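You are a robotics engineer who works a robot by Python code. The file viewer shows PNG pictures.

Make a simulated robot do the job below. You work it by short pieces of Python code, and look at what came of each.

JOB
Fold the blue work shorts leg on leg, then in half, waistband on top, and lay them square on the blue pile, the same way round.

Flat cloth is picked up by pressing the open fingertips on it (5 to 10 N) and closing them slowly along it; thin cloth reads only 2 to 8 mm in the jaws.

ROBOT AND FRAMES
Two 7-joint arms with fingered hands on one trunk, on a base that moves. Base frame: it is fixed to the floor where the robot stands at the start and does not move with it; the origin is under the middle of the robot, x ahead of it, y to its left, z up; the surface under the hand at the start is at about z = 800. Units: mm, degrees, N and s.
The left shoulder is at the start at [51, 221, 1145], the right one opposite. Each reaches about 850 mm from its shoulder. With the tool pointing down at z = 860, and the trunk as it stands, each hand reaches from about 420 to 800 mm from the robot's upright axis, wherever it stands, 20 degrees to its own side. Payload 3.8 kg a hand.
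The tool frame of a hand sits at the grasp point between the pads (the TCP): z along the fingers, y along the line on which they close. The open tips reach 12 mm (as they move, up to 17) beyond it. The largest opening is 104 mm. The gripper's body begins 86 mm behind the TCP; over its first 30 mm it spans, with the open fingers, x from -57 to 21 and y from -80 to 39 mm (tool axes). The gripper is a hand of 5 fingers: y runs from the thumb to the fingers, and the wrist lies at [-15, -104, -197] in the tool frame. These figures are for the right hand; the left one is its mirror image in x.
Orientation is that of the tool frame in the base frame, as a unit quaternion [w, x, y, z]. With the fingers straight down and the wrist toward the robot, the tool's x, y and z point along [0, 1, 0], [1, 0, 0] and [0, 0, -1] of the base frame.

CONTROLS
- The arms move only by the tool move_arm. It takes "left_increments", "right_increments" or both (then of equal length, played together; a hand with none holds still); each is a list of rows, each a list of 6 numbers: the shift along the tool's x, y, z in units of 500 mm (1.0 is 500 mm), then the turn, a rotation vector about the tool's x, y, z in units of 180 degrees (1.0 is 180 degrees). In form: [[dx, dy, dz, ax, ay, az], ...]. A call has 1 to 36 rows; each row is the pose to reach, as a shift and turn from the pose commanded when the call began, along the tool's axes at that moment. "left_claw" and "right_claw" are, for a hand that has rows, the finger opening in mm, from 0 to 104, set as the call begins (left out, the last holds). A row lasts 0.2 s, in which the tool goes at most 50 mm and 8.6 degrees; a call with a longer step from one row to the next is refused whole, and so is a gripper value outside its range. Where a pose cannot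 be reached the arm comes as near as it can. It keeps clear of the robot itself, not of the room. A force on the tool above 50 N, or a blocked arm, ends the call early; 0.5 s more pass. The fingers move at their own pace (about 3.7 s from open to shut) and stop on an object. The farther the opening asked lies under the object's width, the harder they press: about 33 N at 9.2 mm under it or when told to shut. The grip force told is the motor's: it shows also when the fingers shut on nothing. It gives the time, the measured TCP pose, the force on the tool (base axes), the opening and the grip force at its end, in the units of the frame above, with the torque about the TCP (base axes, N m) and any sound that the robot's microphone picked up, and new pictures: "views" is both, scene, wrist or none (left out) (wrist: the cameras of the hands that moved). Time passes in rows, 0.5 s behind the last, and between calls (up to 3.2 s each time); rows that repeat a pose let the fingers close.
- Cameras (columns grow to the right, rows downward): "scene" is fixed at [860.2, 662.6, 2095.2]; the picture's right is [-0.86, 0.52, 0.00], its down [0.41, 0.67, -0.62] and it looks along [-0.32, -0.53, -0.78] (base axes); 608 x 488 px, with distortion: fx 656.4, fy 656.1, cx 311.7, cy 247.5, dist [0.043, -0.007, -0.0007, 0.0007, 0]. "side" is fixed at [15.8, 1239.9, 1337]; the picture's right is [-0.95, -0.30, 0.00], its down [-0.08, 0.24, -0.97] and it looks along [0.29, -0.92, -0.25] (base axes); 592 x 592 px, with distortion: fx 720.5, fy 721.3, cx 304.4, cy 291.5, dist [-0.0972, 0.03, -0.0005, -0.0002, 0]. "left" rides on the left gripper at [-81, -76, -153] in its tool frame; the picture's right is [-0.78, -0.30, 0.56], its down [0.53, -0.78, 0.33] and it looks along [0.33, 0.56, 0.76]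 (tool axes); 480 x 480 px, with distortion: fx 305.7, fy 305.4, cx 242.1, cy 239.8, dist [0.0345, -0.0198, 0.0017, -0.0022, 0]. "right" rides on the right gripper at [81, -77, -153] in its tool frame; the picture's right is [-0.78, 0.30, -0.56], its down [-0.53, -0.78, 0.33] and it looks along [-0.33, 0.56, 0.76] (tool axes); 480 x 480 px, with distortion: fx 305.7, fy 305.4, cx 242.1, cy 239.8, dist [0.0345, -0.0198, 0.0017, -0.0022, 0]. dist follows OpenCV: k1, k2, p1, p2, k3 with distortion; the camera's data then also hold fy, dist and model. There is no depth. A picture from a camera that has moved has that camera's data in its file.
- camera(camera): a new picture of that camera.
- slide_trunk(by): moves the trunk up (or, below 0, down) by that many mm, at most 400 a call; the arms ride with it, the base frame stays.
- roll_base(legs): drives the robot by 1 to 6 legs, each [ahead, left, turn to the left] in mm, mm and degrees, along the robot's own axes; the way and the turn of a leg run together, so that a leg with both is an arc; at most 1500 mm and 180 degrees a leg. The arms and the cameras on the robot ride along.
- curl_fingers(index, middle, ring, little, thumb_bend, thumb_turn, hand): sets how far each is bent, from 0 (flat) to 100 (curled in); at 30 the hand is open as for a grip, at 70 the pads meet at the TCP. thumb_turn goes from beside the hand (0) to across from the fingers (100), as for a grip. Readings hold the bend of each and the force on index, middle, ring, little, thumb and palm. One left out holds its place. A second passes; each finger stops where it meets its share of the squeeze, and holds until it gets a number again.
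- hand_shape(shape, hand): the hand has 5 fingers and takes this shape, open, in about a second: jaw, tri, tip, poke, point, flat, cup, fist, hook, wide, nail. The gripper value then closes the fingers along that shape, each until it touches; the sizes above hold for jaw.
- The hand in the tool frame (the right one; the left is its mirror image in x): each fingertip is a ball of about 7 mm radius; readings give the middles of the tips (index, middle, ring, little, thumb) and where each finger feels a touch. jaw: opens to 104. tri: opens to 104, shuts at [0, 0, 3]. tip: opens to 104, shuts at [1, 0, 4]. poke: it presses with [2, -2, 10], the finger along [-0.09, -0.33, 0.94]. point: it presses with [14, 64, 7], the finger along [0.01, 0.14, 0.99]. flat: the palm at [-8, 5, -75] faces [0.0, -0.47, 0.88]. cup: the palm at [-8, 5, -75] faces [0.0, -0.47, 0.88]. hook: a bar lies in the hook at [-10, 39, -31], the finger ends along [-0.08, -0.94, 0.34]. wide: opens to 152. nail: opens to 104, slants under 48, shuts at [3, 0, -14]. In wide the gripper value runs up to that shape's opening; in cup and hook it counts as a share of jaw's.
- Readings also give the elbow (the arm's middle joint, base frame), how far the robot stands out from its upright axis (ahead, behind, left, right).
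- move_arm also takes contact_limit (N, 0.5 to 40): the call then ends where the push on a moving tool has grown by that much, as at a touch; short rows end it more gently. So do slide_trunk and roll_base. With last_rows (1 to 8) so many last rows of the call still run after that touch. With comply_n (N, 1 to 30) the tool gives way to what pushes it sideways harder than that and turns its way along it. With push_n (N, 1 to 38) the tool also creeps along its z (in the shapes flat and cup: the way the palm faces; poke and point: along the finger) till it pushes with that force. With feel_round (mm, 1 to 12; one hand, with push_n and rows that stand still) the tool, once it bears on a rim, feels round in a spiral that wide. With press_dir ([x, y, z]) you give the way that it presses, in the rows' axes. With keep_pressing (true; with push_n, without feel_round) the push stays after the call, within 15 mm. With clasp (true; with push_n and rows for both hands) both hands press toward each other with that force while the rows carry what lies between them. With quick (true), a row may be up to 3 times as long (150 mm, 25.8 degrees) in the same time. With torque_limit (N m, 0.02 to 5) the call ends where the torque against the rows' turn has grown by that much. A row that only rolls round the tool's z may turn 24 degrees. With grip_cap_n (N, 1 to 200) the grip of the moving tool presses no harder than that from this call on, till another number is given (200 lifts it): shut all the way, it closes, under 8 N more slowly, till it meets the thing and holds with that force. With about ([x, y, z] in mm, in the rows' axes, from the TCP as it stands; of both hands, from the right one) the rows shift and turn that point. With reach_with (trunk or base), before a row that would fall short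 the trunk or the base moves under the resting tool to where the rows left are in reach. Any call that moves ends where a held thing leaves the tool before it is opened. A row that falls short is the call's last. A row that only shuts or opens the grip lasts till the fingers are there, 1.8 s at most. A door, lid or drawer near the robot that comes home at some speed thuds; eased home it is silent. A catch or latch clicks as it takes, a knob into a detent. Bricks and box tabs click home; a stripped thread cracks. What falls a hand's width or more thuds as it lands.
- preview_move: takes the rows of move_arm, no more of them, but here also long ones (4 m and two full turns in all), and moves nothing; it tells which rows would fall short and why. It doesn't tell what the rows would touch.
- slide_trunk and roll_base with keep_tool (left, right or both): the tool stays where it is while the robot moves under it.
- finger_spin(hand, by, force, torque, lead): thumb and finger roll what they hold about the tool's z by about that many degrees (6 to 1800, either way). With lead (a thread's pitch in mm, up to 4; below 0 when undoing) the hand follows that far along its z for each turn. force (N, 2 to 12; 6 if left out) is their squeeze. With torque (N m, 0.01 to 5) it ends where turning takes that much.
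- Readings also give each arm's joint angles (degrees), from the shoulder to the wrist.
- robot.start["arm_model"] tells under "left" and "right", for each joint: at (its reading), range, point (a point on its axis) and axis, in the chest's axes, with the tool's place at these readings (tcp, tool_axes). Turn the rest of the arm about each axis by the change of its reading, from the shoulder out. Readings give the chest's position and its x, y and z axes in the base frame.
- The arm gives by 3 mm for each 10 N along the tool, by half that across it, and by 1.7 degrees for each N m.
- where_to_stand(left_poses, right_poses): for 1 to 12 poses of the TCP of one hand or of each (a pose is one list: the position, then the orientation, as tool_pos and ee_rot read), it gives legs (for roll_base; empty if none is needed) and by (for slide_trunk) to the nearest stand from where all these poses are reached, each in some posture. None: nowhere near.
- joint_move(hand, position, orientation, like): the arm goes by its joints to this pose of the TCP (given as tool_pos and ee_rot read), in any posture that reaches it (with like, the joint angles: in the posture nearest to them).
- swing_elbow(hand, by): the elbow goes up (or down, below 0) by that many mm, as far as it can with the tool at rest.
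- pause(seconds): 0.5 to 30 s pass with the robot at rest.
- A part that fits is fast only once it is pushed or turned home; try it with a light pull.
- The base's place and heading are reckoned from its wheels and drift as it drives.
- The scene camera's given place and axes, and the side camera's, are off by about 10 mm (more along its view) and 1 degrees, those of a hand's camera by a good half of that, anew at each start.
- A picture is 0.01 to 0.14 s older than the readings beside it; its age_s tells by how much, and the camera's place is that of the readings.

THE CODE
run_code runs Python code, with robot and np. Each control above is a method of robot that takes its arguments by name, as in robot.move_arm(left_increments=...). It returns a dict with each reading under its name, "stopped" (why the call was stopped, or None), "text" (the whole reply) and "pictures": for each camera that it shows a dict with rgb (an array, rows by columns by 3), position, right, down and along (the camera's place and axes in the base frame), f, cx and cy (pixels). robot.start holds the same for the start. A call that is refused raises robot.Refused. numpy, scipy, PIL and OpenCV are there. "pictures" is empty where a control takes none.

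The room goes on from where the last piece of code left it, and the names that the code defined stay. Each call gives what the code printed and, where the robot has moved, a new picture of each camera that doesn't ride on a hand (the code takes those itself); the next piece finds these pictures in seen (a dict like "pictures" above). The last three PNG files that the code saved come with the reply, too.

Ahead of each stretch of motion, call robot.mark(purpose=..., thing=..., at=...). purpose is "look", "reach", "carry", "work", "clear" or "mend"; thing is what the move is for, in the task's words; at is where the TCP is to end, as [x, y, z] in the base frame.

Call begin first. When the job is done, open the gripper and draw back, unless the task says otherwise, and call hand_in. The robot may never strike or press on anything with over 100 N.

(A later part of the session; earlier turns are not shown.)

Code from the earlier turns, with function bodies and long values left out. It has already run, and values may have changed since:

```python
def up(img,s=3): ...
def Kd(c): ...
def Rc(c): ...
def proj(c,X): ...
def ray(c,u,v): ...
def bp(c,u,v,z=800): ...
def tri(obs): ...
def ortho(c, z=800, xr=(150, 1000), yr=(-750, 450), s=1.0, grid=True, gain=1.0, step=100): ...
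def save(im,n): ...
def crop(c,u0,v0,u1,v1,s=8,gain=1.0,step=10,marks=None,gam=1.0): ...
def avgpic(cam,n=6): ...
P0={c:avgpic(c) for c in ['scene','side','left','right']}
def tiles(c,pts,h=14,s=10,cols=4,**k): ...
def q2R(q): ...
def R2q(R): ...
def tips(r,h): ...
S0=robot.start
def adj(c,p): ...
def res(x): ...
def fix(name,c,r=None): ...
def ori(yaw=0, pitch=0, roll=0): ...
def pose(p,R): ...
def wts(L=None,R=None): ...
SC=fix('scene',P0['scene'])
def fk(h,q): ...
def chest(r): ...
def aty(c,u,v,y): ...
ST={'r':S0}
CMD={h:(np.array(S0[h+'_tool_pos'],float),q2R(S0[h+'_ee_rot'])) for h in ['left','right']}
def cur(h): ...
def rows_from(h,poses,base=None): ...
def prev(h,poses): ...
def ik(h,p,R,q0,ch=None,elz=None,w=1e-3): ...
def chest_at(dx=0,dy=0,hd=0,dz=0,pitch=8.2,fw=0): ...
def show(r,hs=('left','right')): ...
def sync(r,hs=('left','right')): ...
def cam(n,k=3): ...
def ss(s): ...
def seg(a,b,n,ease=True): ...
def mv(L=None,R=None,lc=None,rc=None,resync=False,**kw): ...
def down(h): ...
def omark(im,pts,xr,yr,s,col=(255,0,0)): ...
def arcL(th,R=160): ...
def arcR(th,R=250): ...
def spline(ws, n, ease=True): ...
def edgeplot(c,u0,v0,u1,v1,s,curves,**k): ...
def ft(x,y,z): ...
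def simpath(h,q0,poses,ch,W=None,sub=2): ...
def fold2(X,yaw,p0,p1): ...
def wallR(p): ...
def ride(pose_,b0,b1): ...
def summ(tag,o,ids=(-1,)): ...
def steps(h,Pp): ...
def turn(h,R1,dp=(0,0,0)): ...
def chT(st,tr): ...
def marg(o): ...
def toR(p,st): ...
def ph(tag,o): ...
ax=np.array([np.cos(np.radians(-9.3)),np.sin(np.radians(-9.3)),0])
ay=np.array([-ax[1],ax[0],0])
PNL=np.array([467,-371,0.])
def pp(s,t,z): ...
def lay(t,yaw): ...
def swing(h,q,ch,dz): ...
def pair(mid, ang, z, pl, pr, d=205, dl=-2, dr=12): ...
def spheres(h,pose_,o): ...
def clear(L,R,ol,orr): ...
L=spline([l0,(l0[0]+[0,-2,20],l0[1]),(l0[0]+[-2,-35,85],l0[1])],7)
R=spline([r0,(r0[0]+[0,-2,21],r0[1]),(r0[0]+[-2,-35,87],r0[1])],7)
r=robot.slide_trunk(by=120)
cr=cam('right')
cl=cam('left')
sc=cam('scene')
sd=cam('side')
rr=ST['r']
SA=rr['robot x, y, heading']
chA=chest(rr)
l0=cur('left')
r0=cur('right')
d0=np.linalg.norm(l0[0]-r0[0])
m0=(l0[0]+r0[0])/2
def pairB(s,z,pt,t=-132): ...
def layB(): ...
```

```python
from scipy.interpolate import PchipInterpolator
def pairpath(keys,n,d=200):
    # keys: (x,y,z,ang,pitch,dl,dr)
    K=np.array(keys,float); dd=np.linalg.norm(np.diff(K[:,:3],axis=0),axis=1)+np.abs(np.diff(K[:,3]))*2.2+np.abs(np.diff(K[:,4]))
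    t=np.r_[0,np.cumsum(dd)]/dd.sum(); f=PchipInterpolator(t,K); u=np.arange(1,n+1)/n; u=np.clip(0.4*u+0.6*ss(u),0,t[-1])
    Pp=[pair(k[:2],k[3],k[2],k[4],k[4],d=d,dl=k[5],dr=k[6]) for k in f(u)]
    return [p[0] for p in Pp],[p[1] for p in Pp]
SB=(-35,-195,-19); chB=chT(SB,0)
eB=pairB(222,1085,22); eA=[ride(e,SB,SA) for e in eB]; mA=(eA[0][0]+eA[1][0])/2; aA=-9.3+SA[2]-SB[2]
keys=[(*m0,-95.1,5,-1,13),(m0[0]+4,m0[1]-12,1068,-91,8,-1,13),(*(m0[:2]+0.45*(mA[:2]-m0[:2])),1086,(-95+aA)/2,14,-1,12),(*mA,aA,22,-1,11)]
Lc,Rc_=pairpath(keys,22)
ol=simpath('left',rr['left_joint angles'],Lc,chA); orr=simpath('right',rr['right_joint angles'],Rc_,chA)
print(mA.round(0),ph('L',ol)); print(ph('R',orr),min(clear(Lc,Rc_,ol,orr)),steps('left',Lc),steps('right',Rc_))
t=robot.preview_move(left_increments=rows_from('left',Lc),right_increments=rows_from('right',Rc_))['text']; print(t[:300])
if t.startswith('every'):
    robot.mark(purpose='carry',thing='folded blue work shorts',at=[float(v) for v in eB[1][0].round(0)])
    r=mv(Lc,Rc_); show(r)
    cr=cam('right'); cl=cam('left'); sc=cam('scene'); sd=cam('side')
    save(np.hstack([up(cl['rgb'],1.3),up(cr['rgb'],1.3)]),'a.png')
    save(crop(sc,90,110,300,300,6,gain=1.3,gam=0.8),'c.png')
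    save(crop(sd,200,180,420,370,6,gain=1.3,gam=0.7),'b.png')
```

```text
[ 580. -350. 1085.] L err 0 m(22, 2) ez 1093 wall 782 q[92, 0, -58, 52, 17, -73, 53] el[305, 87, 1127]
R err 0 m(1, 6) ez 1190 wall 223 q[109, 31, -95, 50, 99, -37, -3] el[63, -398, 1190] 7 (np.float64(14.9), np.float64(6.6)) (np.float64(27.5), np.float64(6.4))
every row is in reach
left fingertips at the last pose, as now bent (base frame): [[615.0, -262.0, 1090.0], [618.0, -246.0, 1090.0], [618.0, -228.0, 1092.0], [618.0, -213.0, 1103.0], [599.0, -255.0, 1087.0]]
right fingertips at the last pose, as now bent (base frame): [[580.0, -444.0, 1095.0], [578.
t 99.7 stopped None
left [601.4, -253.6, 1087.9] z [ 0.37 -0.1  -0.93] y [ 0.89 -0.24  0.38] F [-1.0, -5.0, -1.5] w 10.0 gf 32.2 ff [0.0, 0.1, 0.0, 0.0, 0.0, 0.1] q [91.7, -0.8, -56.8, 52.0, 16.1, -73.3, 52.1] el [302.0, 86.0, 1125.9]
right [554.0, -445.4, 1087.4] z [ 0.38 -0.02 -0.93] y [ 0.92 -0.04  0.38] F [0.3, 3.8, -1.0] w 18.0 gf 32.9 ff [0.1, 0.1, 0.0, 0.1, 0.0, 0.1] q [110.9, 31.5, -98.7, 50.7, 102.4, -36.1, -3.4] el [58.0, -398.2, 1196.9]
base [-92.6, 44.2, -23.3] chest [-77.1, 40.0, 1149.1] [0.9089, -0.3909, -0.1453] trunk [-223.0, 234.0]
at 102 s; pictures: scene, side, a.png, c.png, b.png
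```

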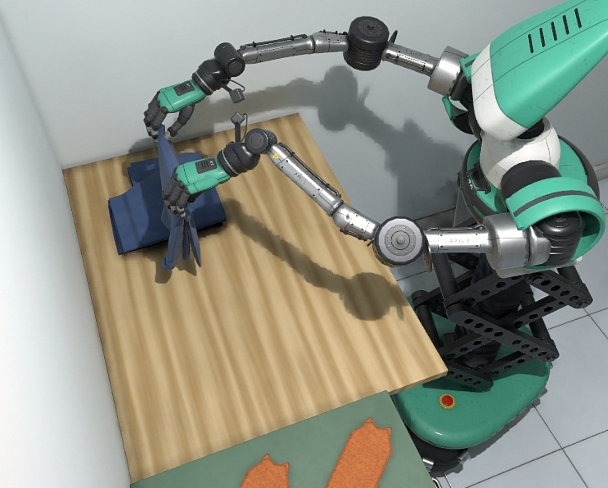

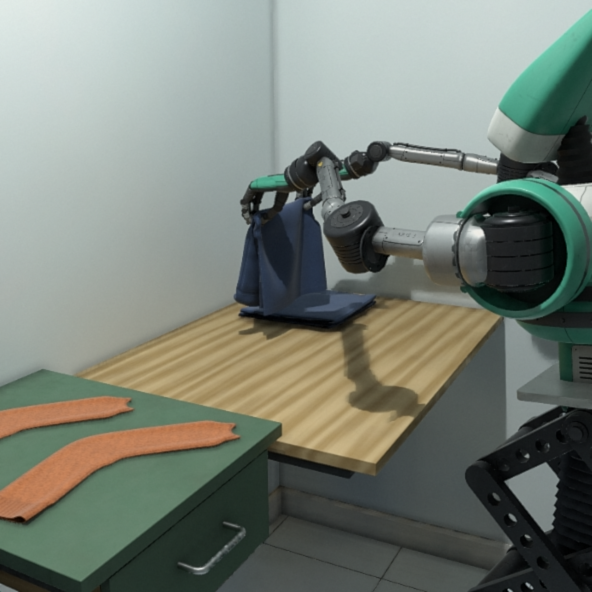

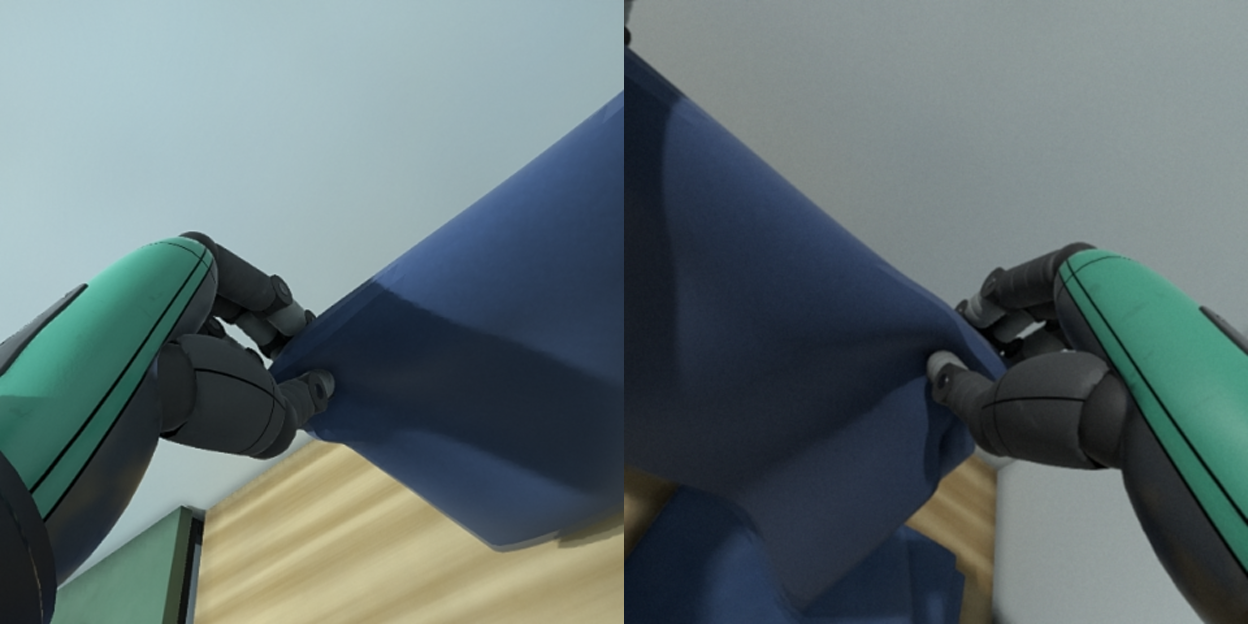

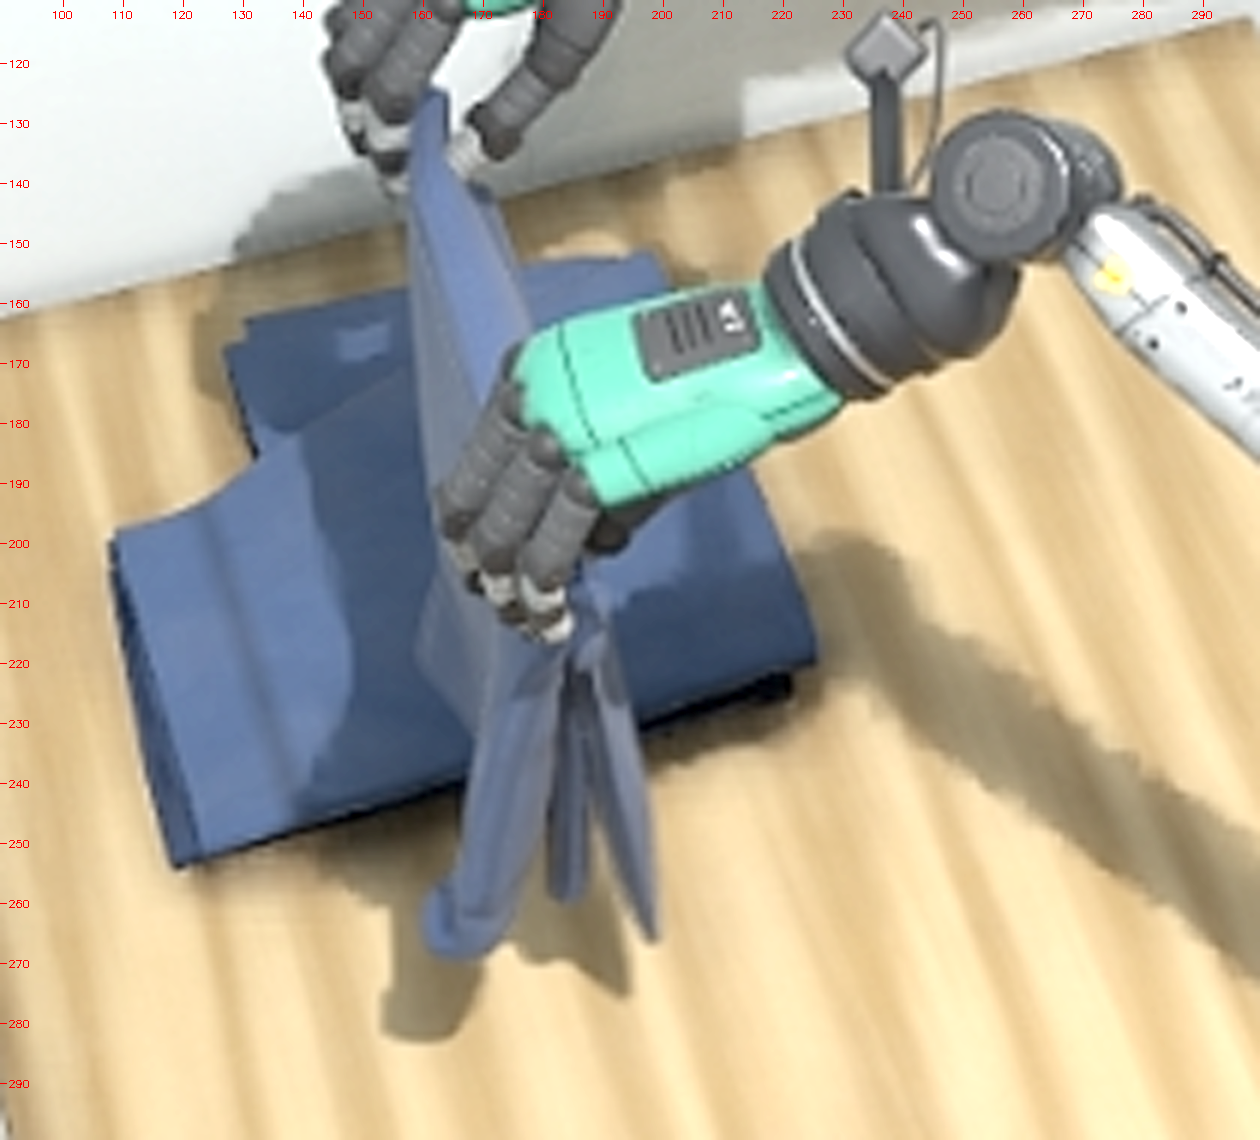

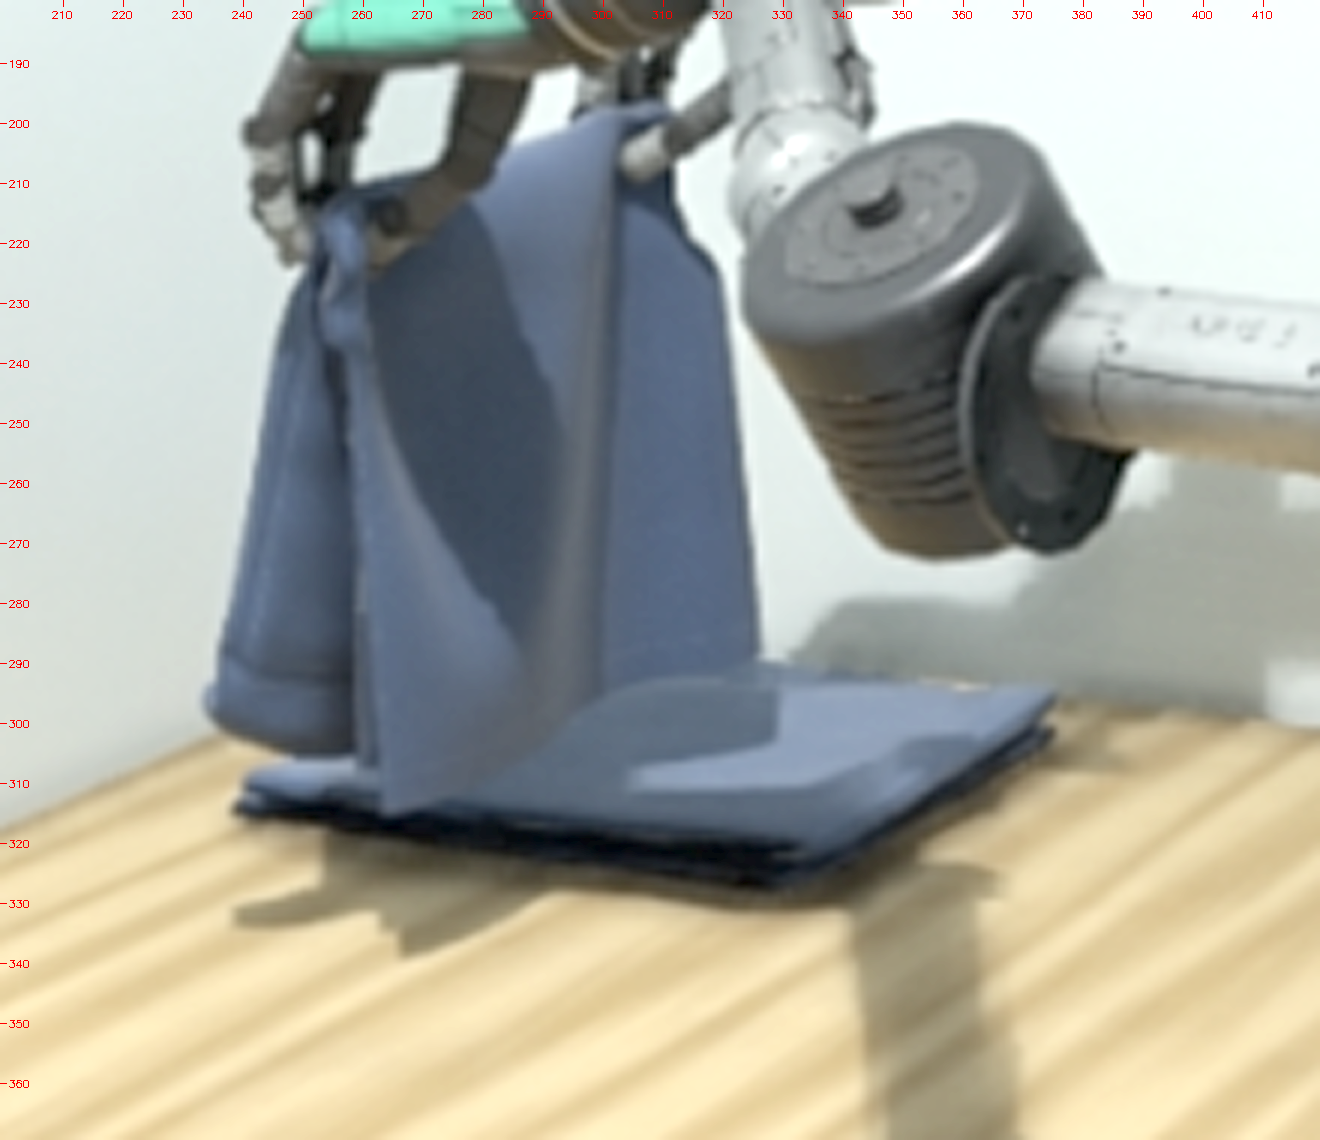

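```python
from PIL import Image as I_
save(crop(sc,380,100,608,488,3,step=20,gam=0.7),'a.png')
for z in (0,150,300): print(z,[bp(sc,*uv,z).round(0)[:2].tolist() for uv in [(500,160),(545,147),(565,175),(566,205),(535,235)]])
save(ortho(sc,z=250,xr=(-700,500),yr=(-800,500),s=0.8,gain=1.2),'b.png')
print(ST['r']['stands out'])
```

```text
0 [[-1027.0, -740.0], [-1263.0, -701.0], [-1213.0, -520.0], [-1087.0, -385.0], [-857.0, -327.0]]
150 [[-892.0, -639.0], [-1112.0, -603.0], [-1065.0, -435.0], [-948.0, -310.0], [-734.0, -256.0]]
300 [[-757.0, -539.0], [-960.0, -505.0], [-917.0, -351.0], [-809.0, -235.0], [-612.0, -185.0]]
[840.0, 380.0, 320.0, 420.0]
at 102 s; pictures: a.png, b.png
```

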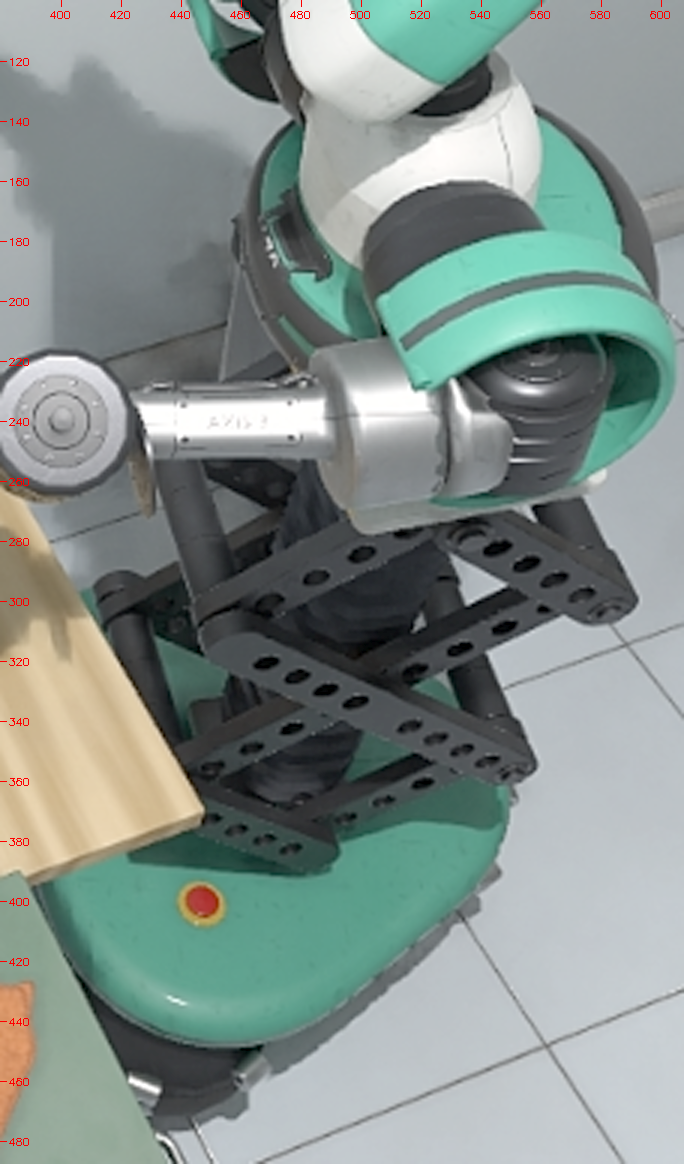

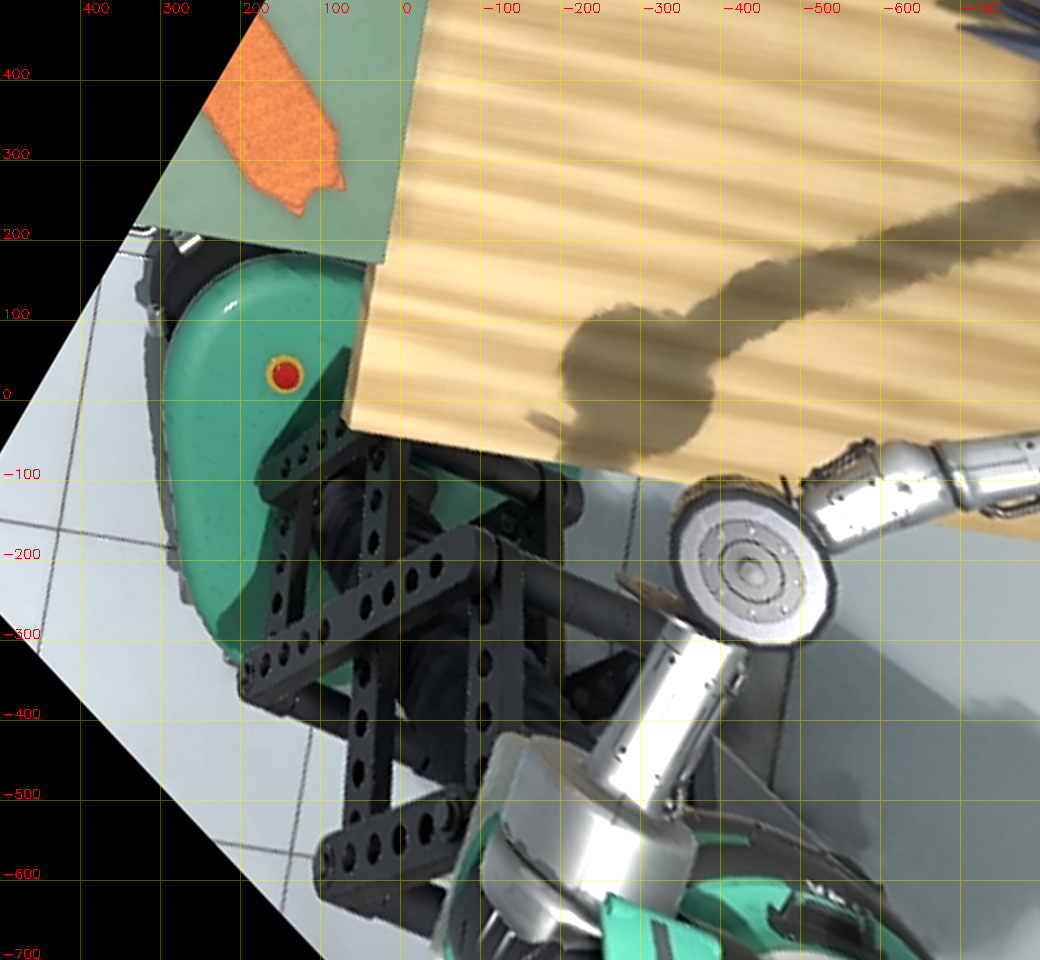

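```python
def camat(h,p,R):
    c=dict(P0[h]); R0=q2R(S0[h+'_ee_rot']); p0=np.array(S0[h+'_tool_pos'])
    c['position']=np.asarray(p,float)+R@R0.T@(P0[h]['position']-p0)
    for k in ['right','down','along']: c[k]=R@R0.T@P0[h][k]
    return fix(h,c)
c93=camat('right',(293.6,-196.3,1015.7),ori(-82,5.2)); c90=camat('right',(292.6,-195.6,898.6),ori(-82,5.2))
for a in [(503,160),(541,147),(556,152),(565,175)]:
    for b in [(289,421),(374,413),(399,438)]:
        Xp,e=tri([(SC,*a),(c93,*b)]); print(a,b,Xp.round(0),np.round(e,0).tolist())
for b,b2 in [((374,413),(366,398)),((399,438),(405,419)),((289,421),(312,419))]:
    print(b,[bp(c93,*b,z).round(0)[:2].tolist() for z in (300,400,500)],tri([(c93,*b),(c90,*b2)]))
save(np.hstack([crop(P0['scene'],440,100,608,280,4,step=20,gam=0.6),crop(sc,440,100,608,280,4,step=20,gam=0.6)]),'a.png')
```

```text
(503, 160) (289, 421) [-419. -377.  469.] [[-36.0, 28.0], [49.0, 28.0]]
(503, 160) (374, 413) [-889. -660.  196.] [[-4.0, -11.0], [-6.0, 9.0]]
(503, 160) (399, 438) [-626. -463.  486.] [[-4.0, -12.0], [-9.0, 12.0]]
(541, 147) (289, 421) [-172. -188.  816.] [[-74.0, 30.0], [112.0, 116.0]]
(541, 147) (374, 413) [-1663. -1023.  -382.] [[-4.0, -9.0], [-4.0, 6.0]]
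(541, 147) (399, 438) [-1102.  -652.   175.] [[-4.0, -10.0], [-6.0, 8.0]]
(556, 152) (289, 421) [-114. -135.  888.] [[-88.0, 26.0], [140.0, 174.0]]
(556, 152) (374, 413) [-1911. -1110.  -575.] [[-7.0, -12.0], [-5.0, 10.0]]
(556, 152) (399, 438) [-1256.  -692.    66.] [[-6.0, -14.0], [-8.0, 12.0]]
(565, 175) (289, 421) [-365. -238.  597.] [[-74.0, 19.0], [70.0, 93.0]]
(565, 175) (374, 413) [-1453.  -813.  -222.] [[-21.0, -22.0], [-6.0, 26.0]]
(565, 175) (399, 438) [-1089.  -568.   168.] [[-17.0, -24.0], [-10.0, 28.0]]
(374, 413) [[-789.0, -650.0], [-655.0, -586.0], [-520.0, -522.0]] (array([1002.62480628,  221.39253481, 1587.46087764]), [array([-10374., -10413.]), array([-10366., -10398.])])
(399, 438) [[-956.0, -631.0], [-803.0, -569.0], [-649.0, -507.0]] (array([-456.22509928, -451.82528228,  574.73164816]), [array([-17.3, -10. ]), array([19.2, 10.5])])
(289, 421) [[-372.0, -424.0], [-287.0, -387.0], [-201.0, -349.0]] (array([-471.60183029, -471.77429222,  182.28269872]), [array([-0.2, -1.1]), array([0.2, 1.2])])
at 102 s; pictures: a.png
```

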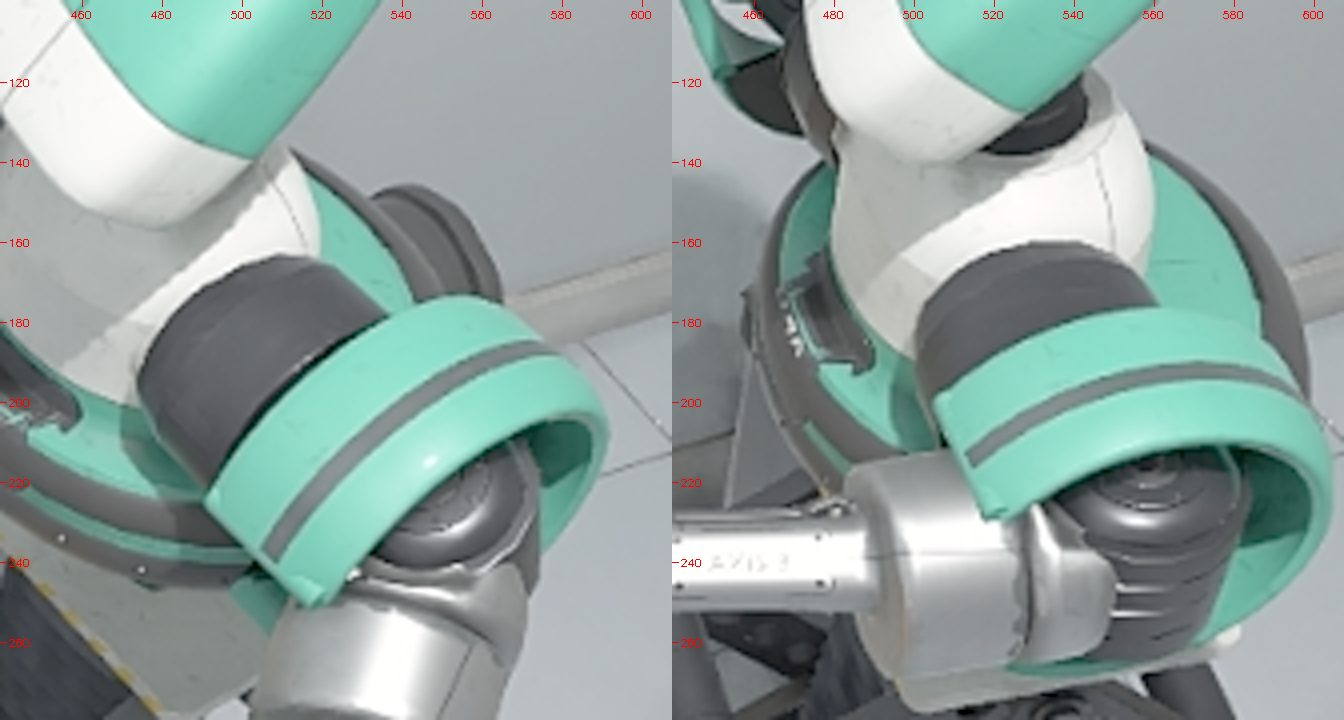

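```python
robot.mark(purpose='carry',thing='folded blue work shorts',at=[float(v) for v in eB[1][0].round(0)])
r=robot.roll_base(legs=[[140,-202,4.3]]); sync(r); show(r)
if not r['stopped']:
    print(swing('right',r['right_joint angles'],chest(r),-200))
cr=cam('right'); cl=cam('left'); sc=cam('scene'); sd=cam('side')
save(np.hstack([up(cl['rgb'],1.3),up(cr['rgb'],1.3)]),'a.png')
Tl=tips(r,'left'); Tr=tips(r,'right')
save(crop(sc,60,70,270,270,6,gain=1.3,gam=0.8,marks=proj(sc,np.vstack([Tl,Tr]))),'c.png')
save(crop(sd,200,160,420,350,6,gain=1.3,gam=0.7,marks=proj(sd,np.vstack([Tl,Tr]))),'b.png')
```

```text
t 104.1 stopped None
left [680.2, -438.3, 1088.4] z [ 0.37 -0.07 -0.92] y [ 0.91 -0.17  0.38] F [-0.4, -4.3, -1.1] w 10.0 gf 33.1 ff [0.0, 0.0, 0.0, 0.0, 0.1, 0.1] q [91.8, -1.0, -56.8, 51.6, 16.1, -73.1, 52.1] el [355.9, -123.0, 1127.1]
right [647.3, -633.2, 1088.0] z [ 0.38  0.01 -0.92] y [0.92 0.03 0.38] F [-0.2, 3.5, -1.2] w 18.0 gf 33.3 ff [0.1, 0.0, 0.0, 0.0, 0.1, 0.0] q [110.8, 31.5, -98.6, 50.6, 102.4, -35.9, -3.5] el [150.1, -623.0, 1197.1]
base [-27.9, -194.4, -18.9] chest [-19.0, -196.5, 1149.2] [0.9359, -0.3213, -0.1447] trunk [-222.0, 234.0]
(array([ 80.03098832,   4.98818738,   1.09003651,  50.57406666,
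        24.22503478, -67.46394291, -23.27819271]), array([ 207.9278015 , -535.6854406 , 1080.62542624]))
at 107 s; pictures: scene, side, a.png, c.png, b.png
```

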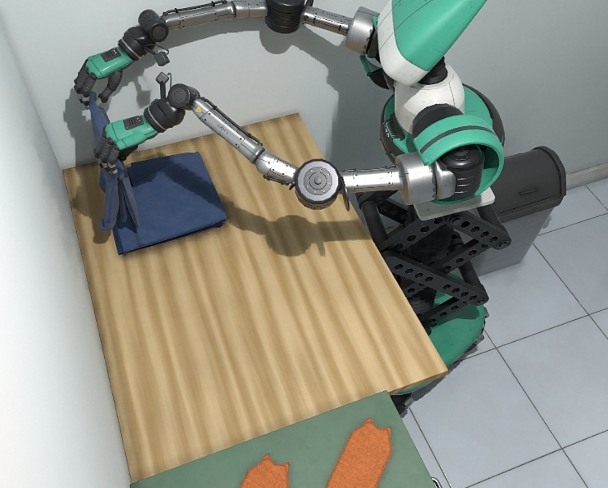

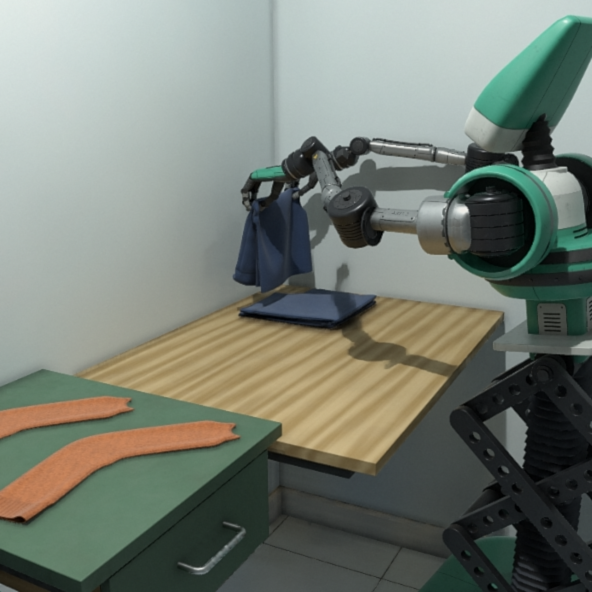

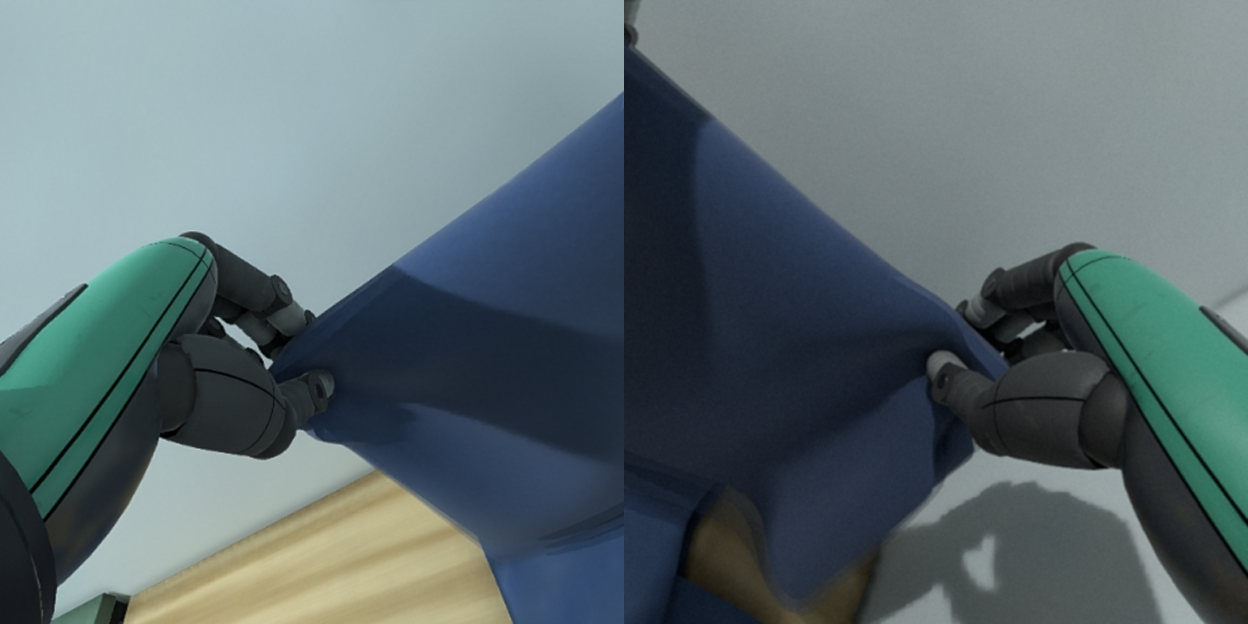

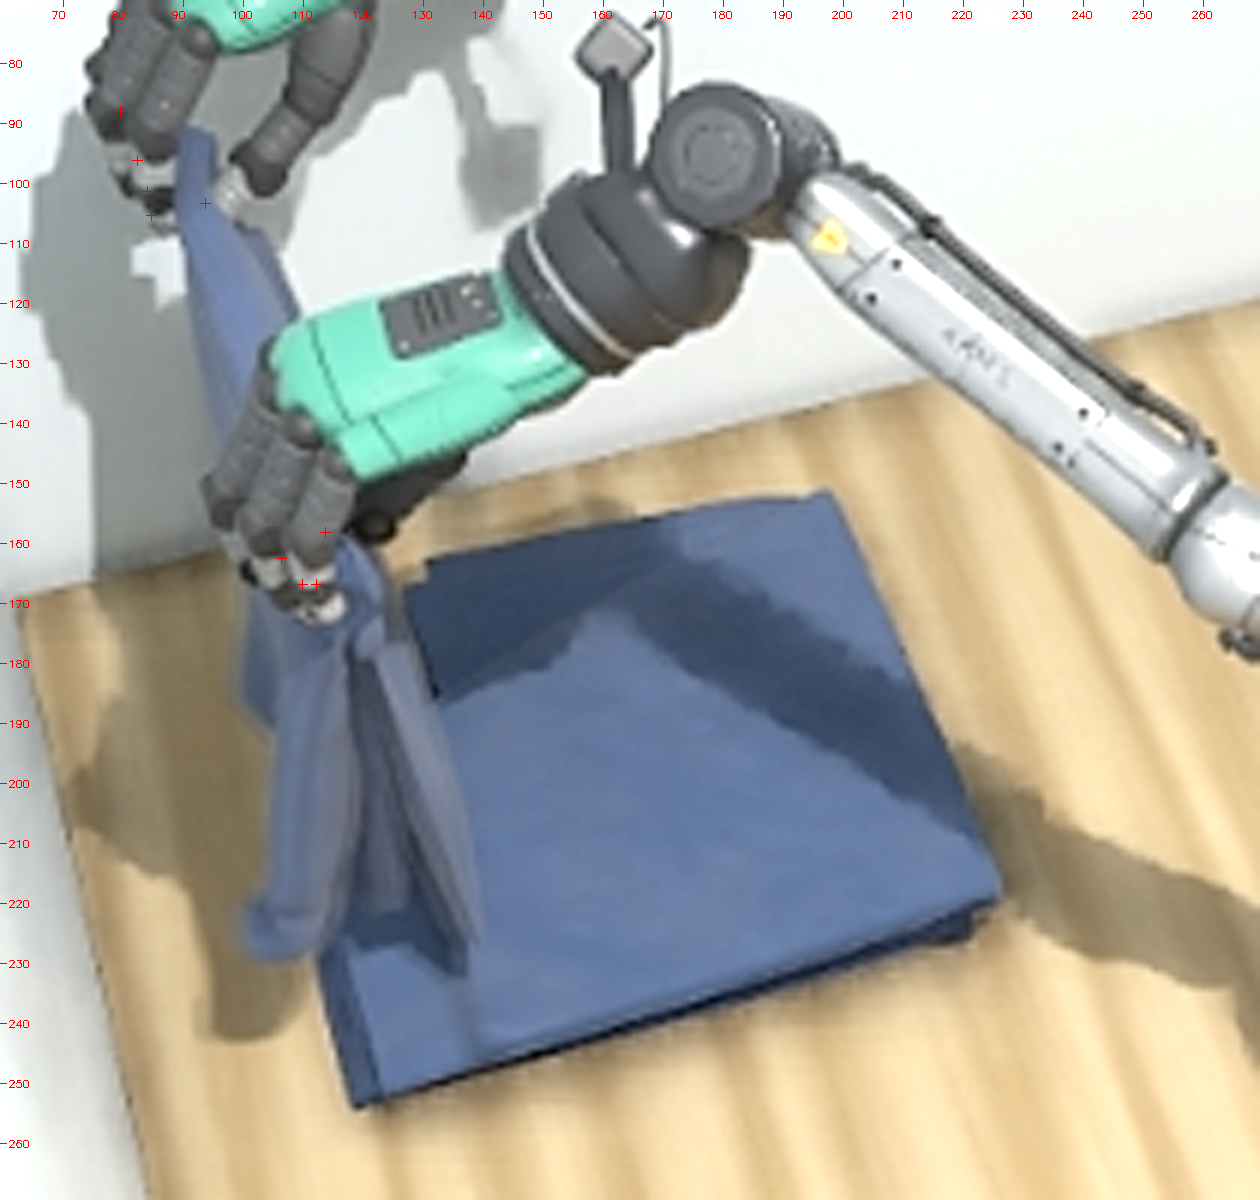

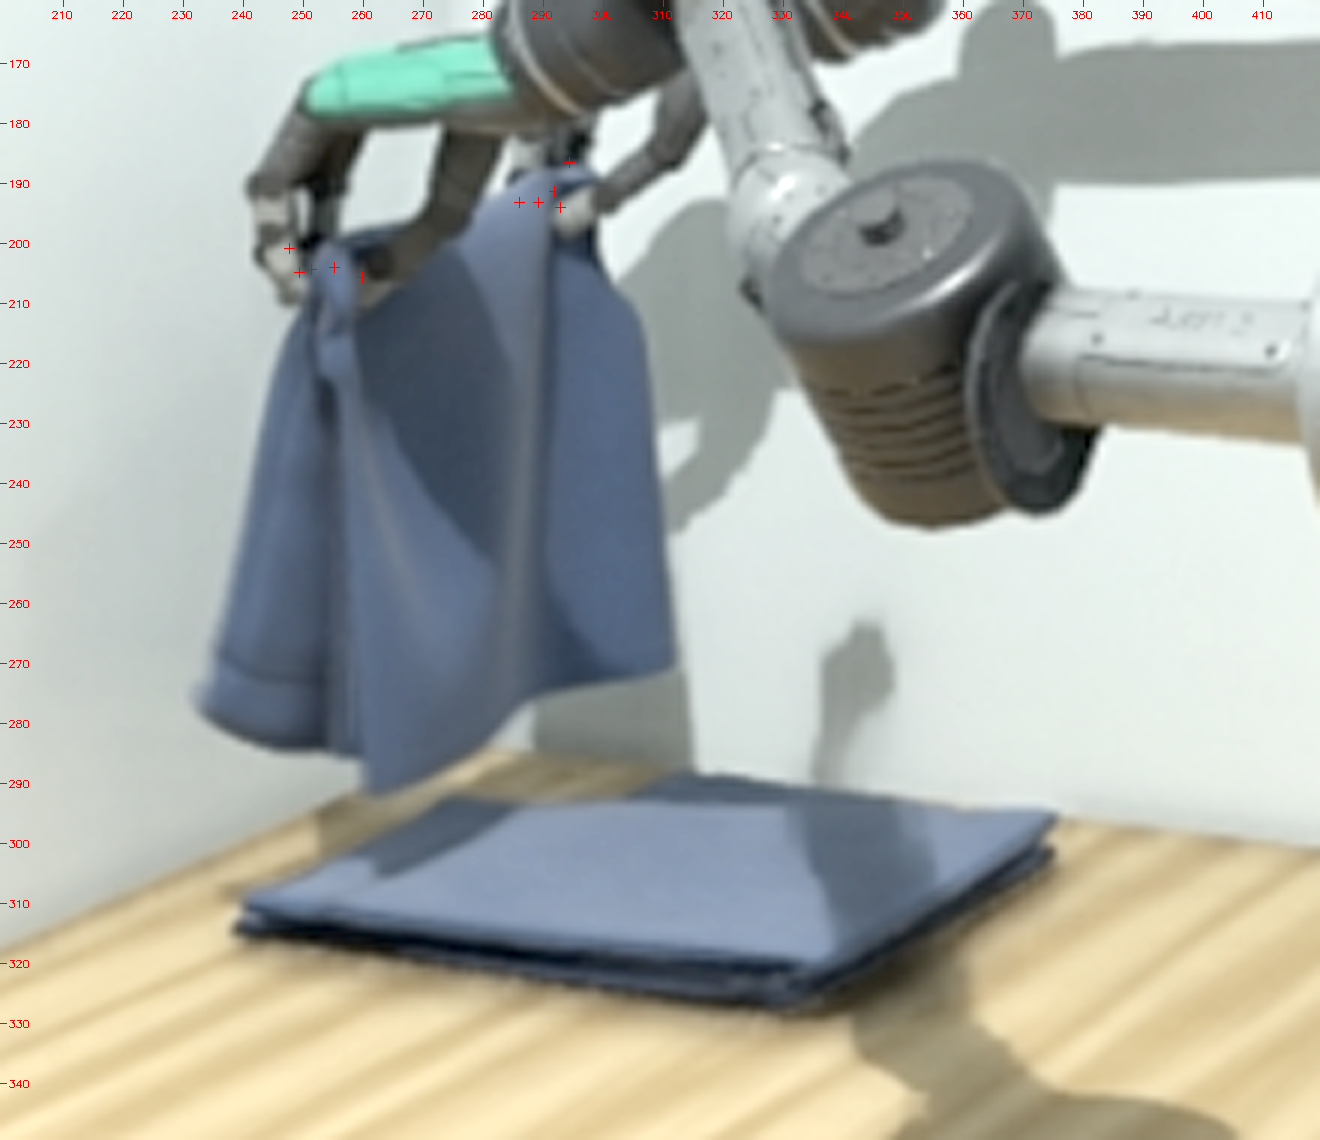

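```python
def st_(p): v=np.asarray(p,float)-PNL; return np.array([v@ax,v@ay,p[2]]).round(0)
sc1=cam('scene',1); sd1=cam('side',1); cr1=cam('right',1); cl1=cam('left',1)
save(np.hstack([crop(sc1,85,140,165,250,7,gain=1.3,gam=0.8),crop(sd1,225,190,325,300,7,gain=1.3,gam=0.7)]),'a.png')
save(np.hstack([crop(cl1,240,260,480,480,3,gain=1.3,gam=0.7,step=20),crop(cr1,0,260,280,480,3,gain=1.5,gam=0.6,step=20)]),'b.png')
for n,o in dict(near_inner=[(sc,139,227),(sd,261,292)],far_inner=[(sc,125,221),(sd,257,286)],waist=[(sc,104,229),(sd,240,282)],near_outer=[(sd,312,270),(cr,131,471)],Llittle=[(sc,113.5,171),(sd,246.5,203)],Rthumb=[(sc,97.5,102),(sd,295,195)],apexL=[(sc,117,160),(sd,255,201)],apexR=[(sc,92,91),(sd,296,187.5)]).items():
    Xp,e=tri(o); print(n,Xp.round(0),st_(Xp),np.round(e,0).tolist())
print(Tl[3].round(0),Tr[4].round(0),st_(cur('left')[0]),st_(cur('right')[0]))
```

```text
near_inner [ 672. -419.  871.] [210. -14. 871.] [[-0.0, 0.0], [0.0, -0.0]]
far_inner [ 695. -448.  878.] [237. -40. 878.] [[-0.0, 0.0], [0.0, 0.0]]
waist [ 745. -448.  883.] [286. -31. 883.] [[1.0, -1.0], [-1.0, 1.0]]
near_outer [ 618. -682.  873.] [ 200. -282.  873.] [[-0.0, 0.0], [-0.0, 0.0]]
Llittle [ 694. -389. 1100.] [ 227.   19. 1100.] [[0.0, -0.0], [-0.0, 0.0]]
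Rthumb [ 647. -626. 1093.] [ 218. -222. 1093.] [[-0.0, 1.0], [1.0, -0.0]]
apexL [ 678. -411. 1104.] [ 215.   -5. 1104.] [[-0.0, 1.0], [1.0, -0.0]]
apexR [ 649. -644. 1112.] [ 224. -240. 1112.] [[-1.0, 1.0], [1.0, -1.0]]
[ 693. -397. 1104.] [ 654. -626. 1094.] [ 221.  -32. 1088.] [ 220. -230. 1088.]
at 108 s; pictures: a.png, b.png
```

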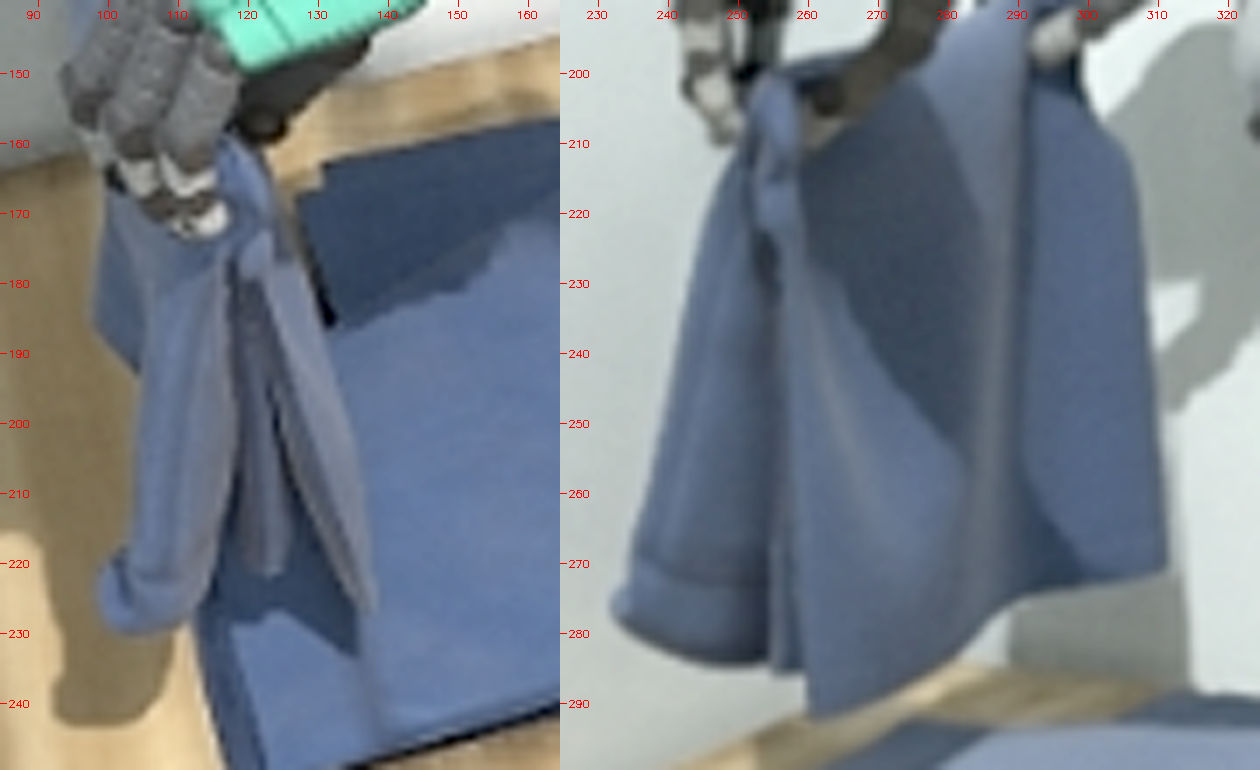

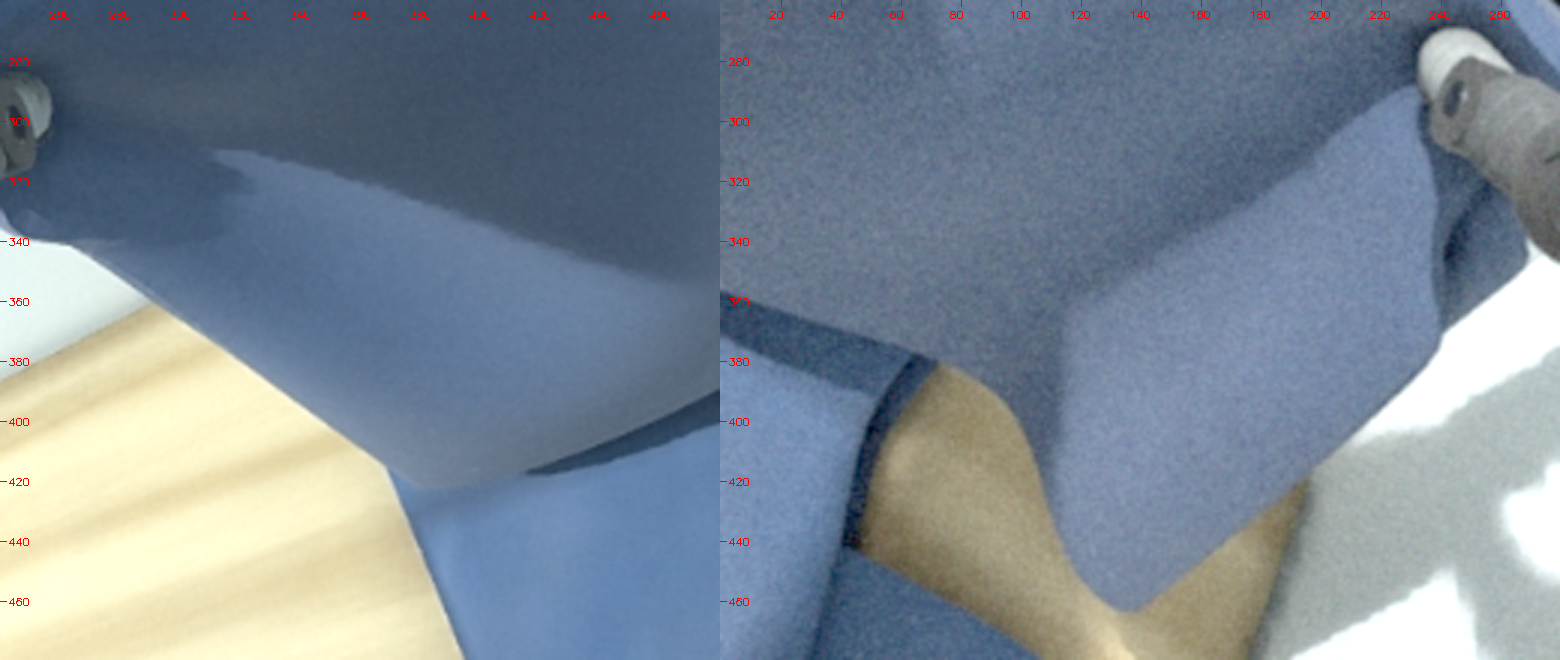

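```python
rr=ST['r']; ch=chest(rr)
def lk(s,z,pt,t=-131,ang=-8.5): m=pp(s,t,0); return (m[0],m[1],z,ang,pt,-2,10)
mm=(cur('left')[0]+cur('right')[0])/2
qs,el=swing('right',rr['right_joint angles'],ch,-200)
for smax in [270,280]:
    L1,R1=pairpath([(*mm,-9.6,22,-1,11),lk(smax,1064,35)],6,d=196)
    L2,R2=pairpath([lk(smax,1064,35),lk(smax-8,1047,35),lk(smax-45,1032,34),lk(185,992,33),lk(110,917,31),lk(55,864,29)],16,d=196)
    ol=simpath('left',rr['left_joint angles'],L1+L2,ch); orr=simpath('right',qs,R1+R2,ch)
    print(smax,ph('L',ol),ol[5][0].round(0)); print(ph('R',orr),orr[5][0].round(0),[a[2].round(0).astype(int).tolist() for a in orr[5::3]],'wristwall',round(min(wallR(a[3]) for a in orr)),min(clear(L1+L2,R1+R2,ol,orr)))
```

```text
270 L err 0 m(21, 2) ez 971 wall 578 q[60, 14, -75, 95, -12, -85, 82] el[325, -35, 971] [ 89.  -2. -62.  45.   4. -58.  62.]
R err 0 m(26, 2) ez 868 wall 153 q[22, 4, 10, 102, 35, -58, -33] el[30, -476, 868] [ 80.   3.   5.  39.  32. -46. -35.] [[210, -529, 1079], [195, -525, 1030], [162, -516, 970], [117, -503, 921], [72, -489, 888], [37, -478, 871]] wristwall 76 7
280 L err 0 m(19, 2) ez 971 wall 567 q[60, 14, -76, 95, -12, -85, 82] el[325, -35, 971] [ 90.  -4. -62.  39.   4. -55.  62.]
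R err 0 m(26, 2) ez 868 wall 154 q[22, 4, 10, 102, 35, -58, -33] el[31, -475, 868] [ 84.   3.   6.  30.  33. -43. -38.] [[215, -530, 1102], [200, -525, 1042], [165, -516, 974], [119, -503, 922], [73, -489, 888], [38, -477, 871]] wristwall 76 7
at 108 s; pictures: none, as the robot has not moved
```

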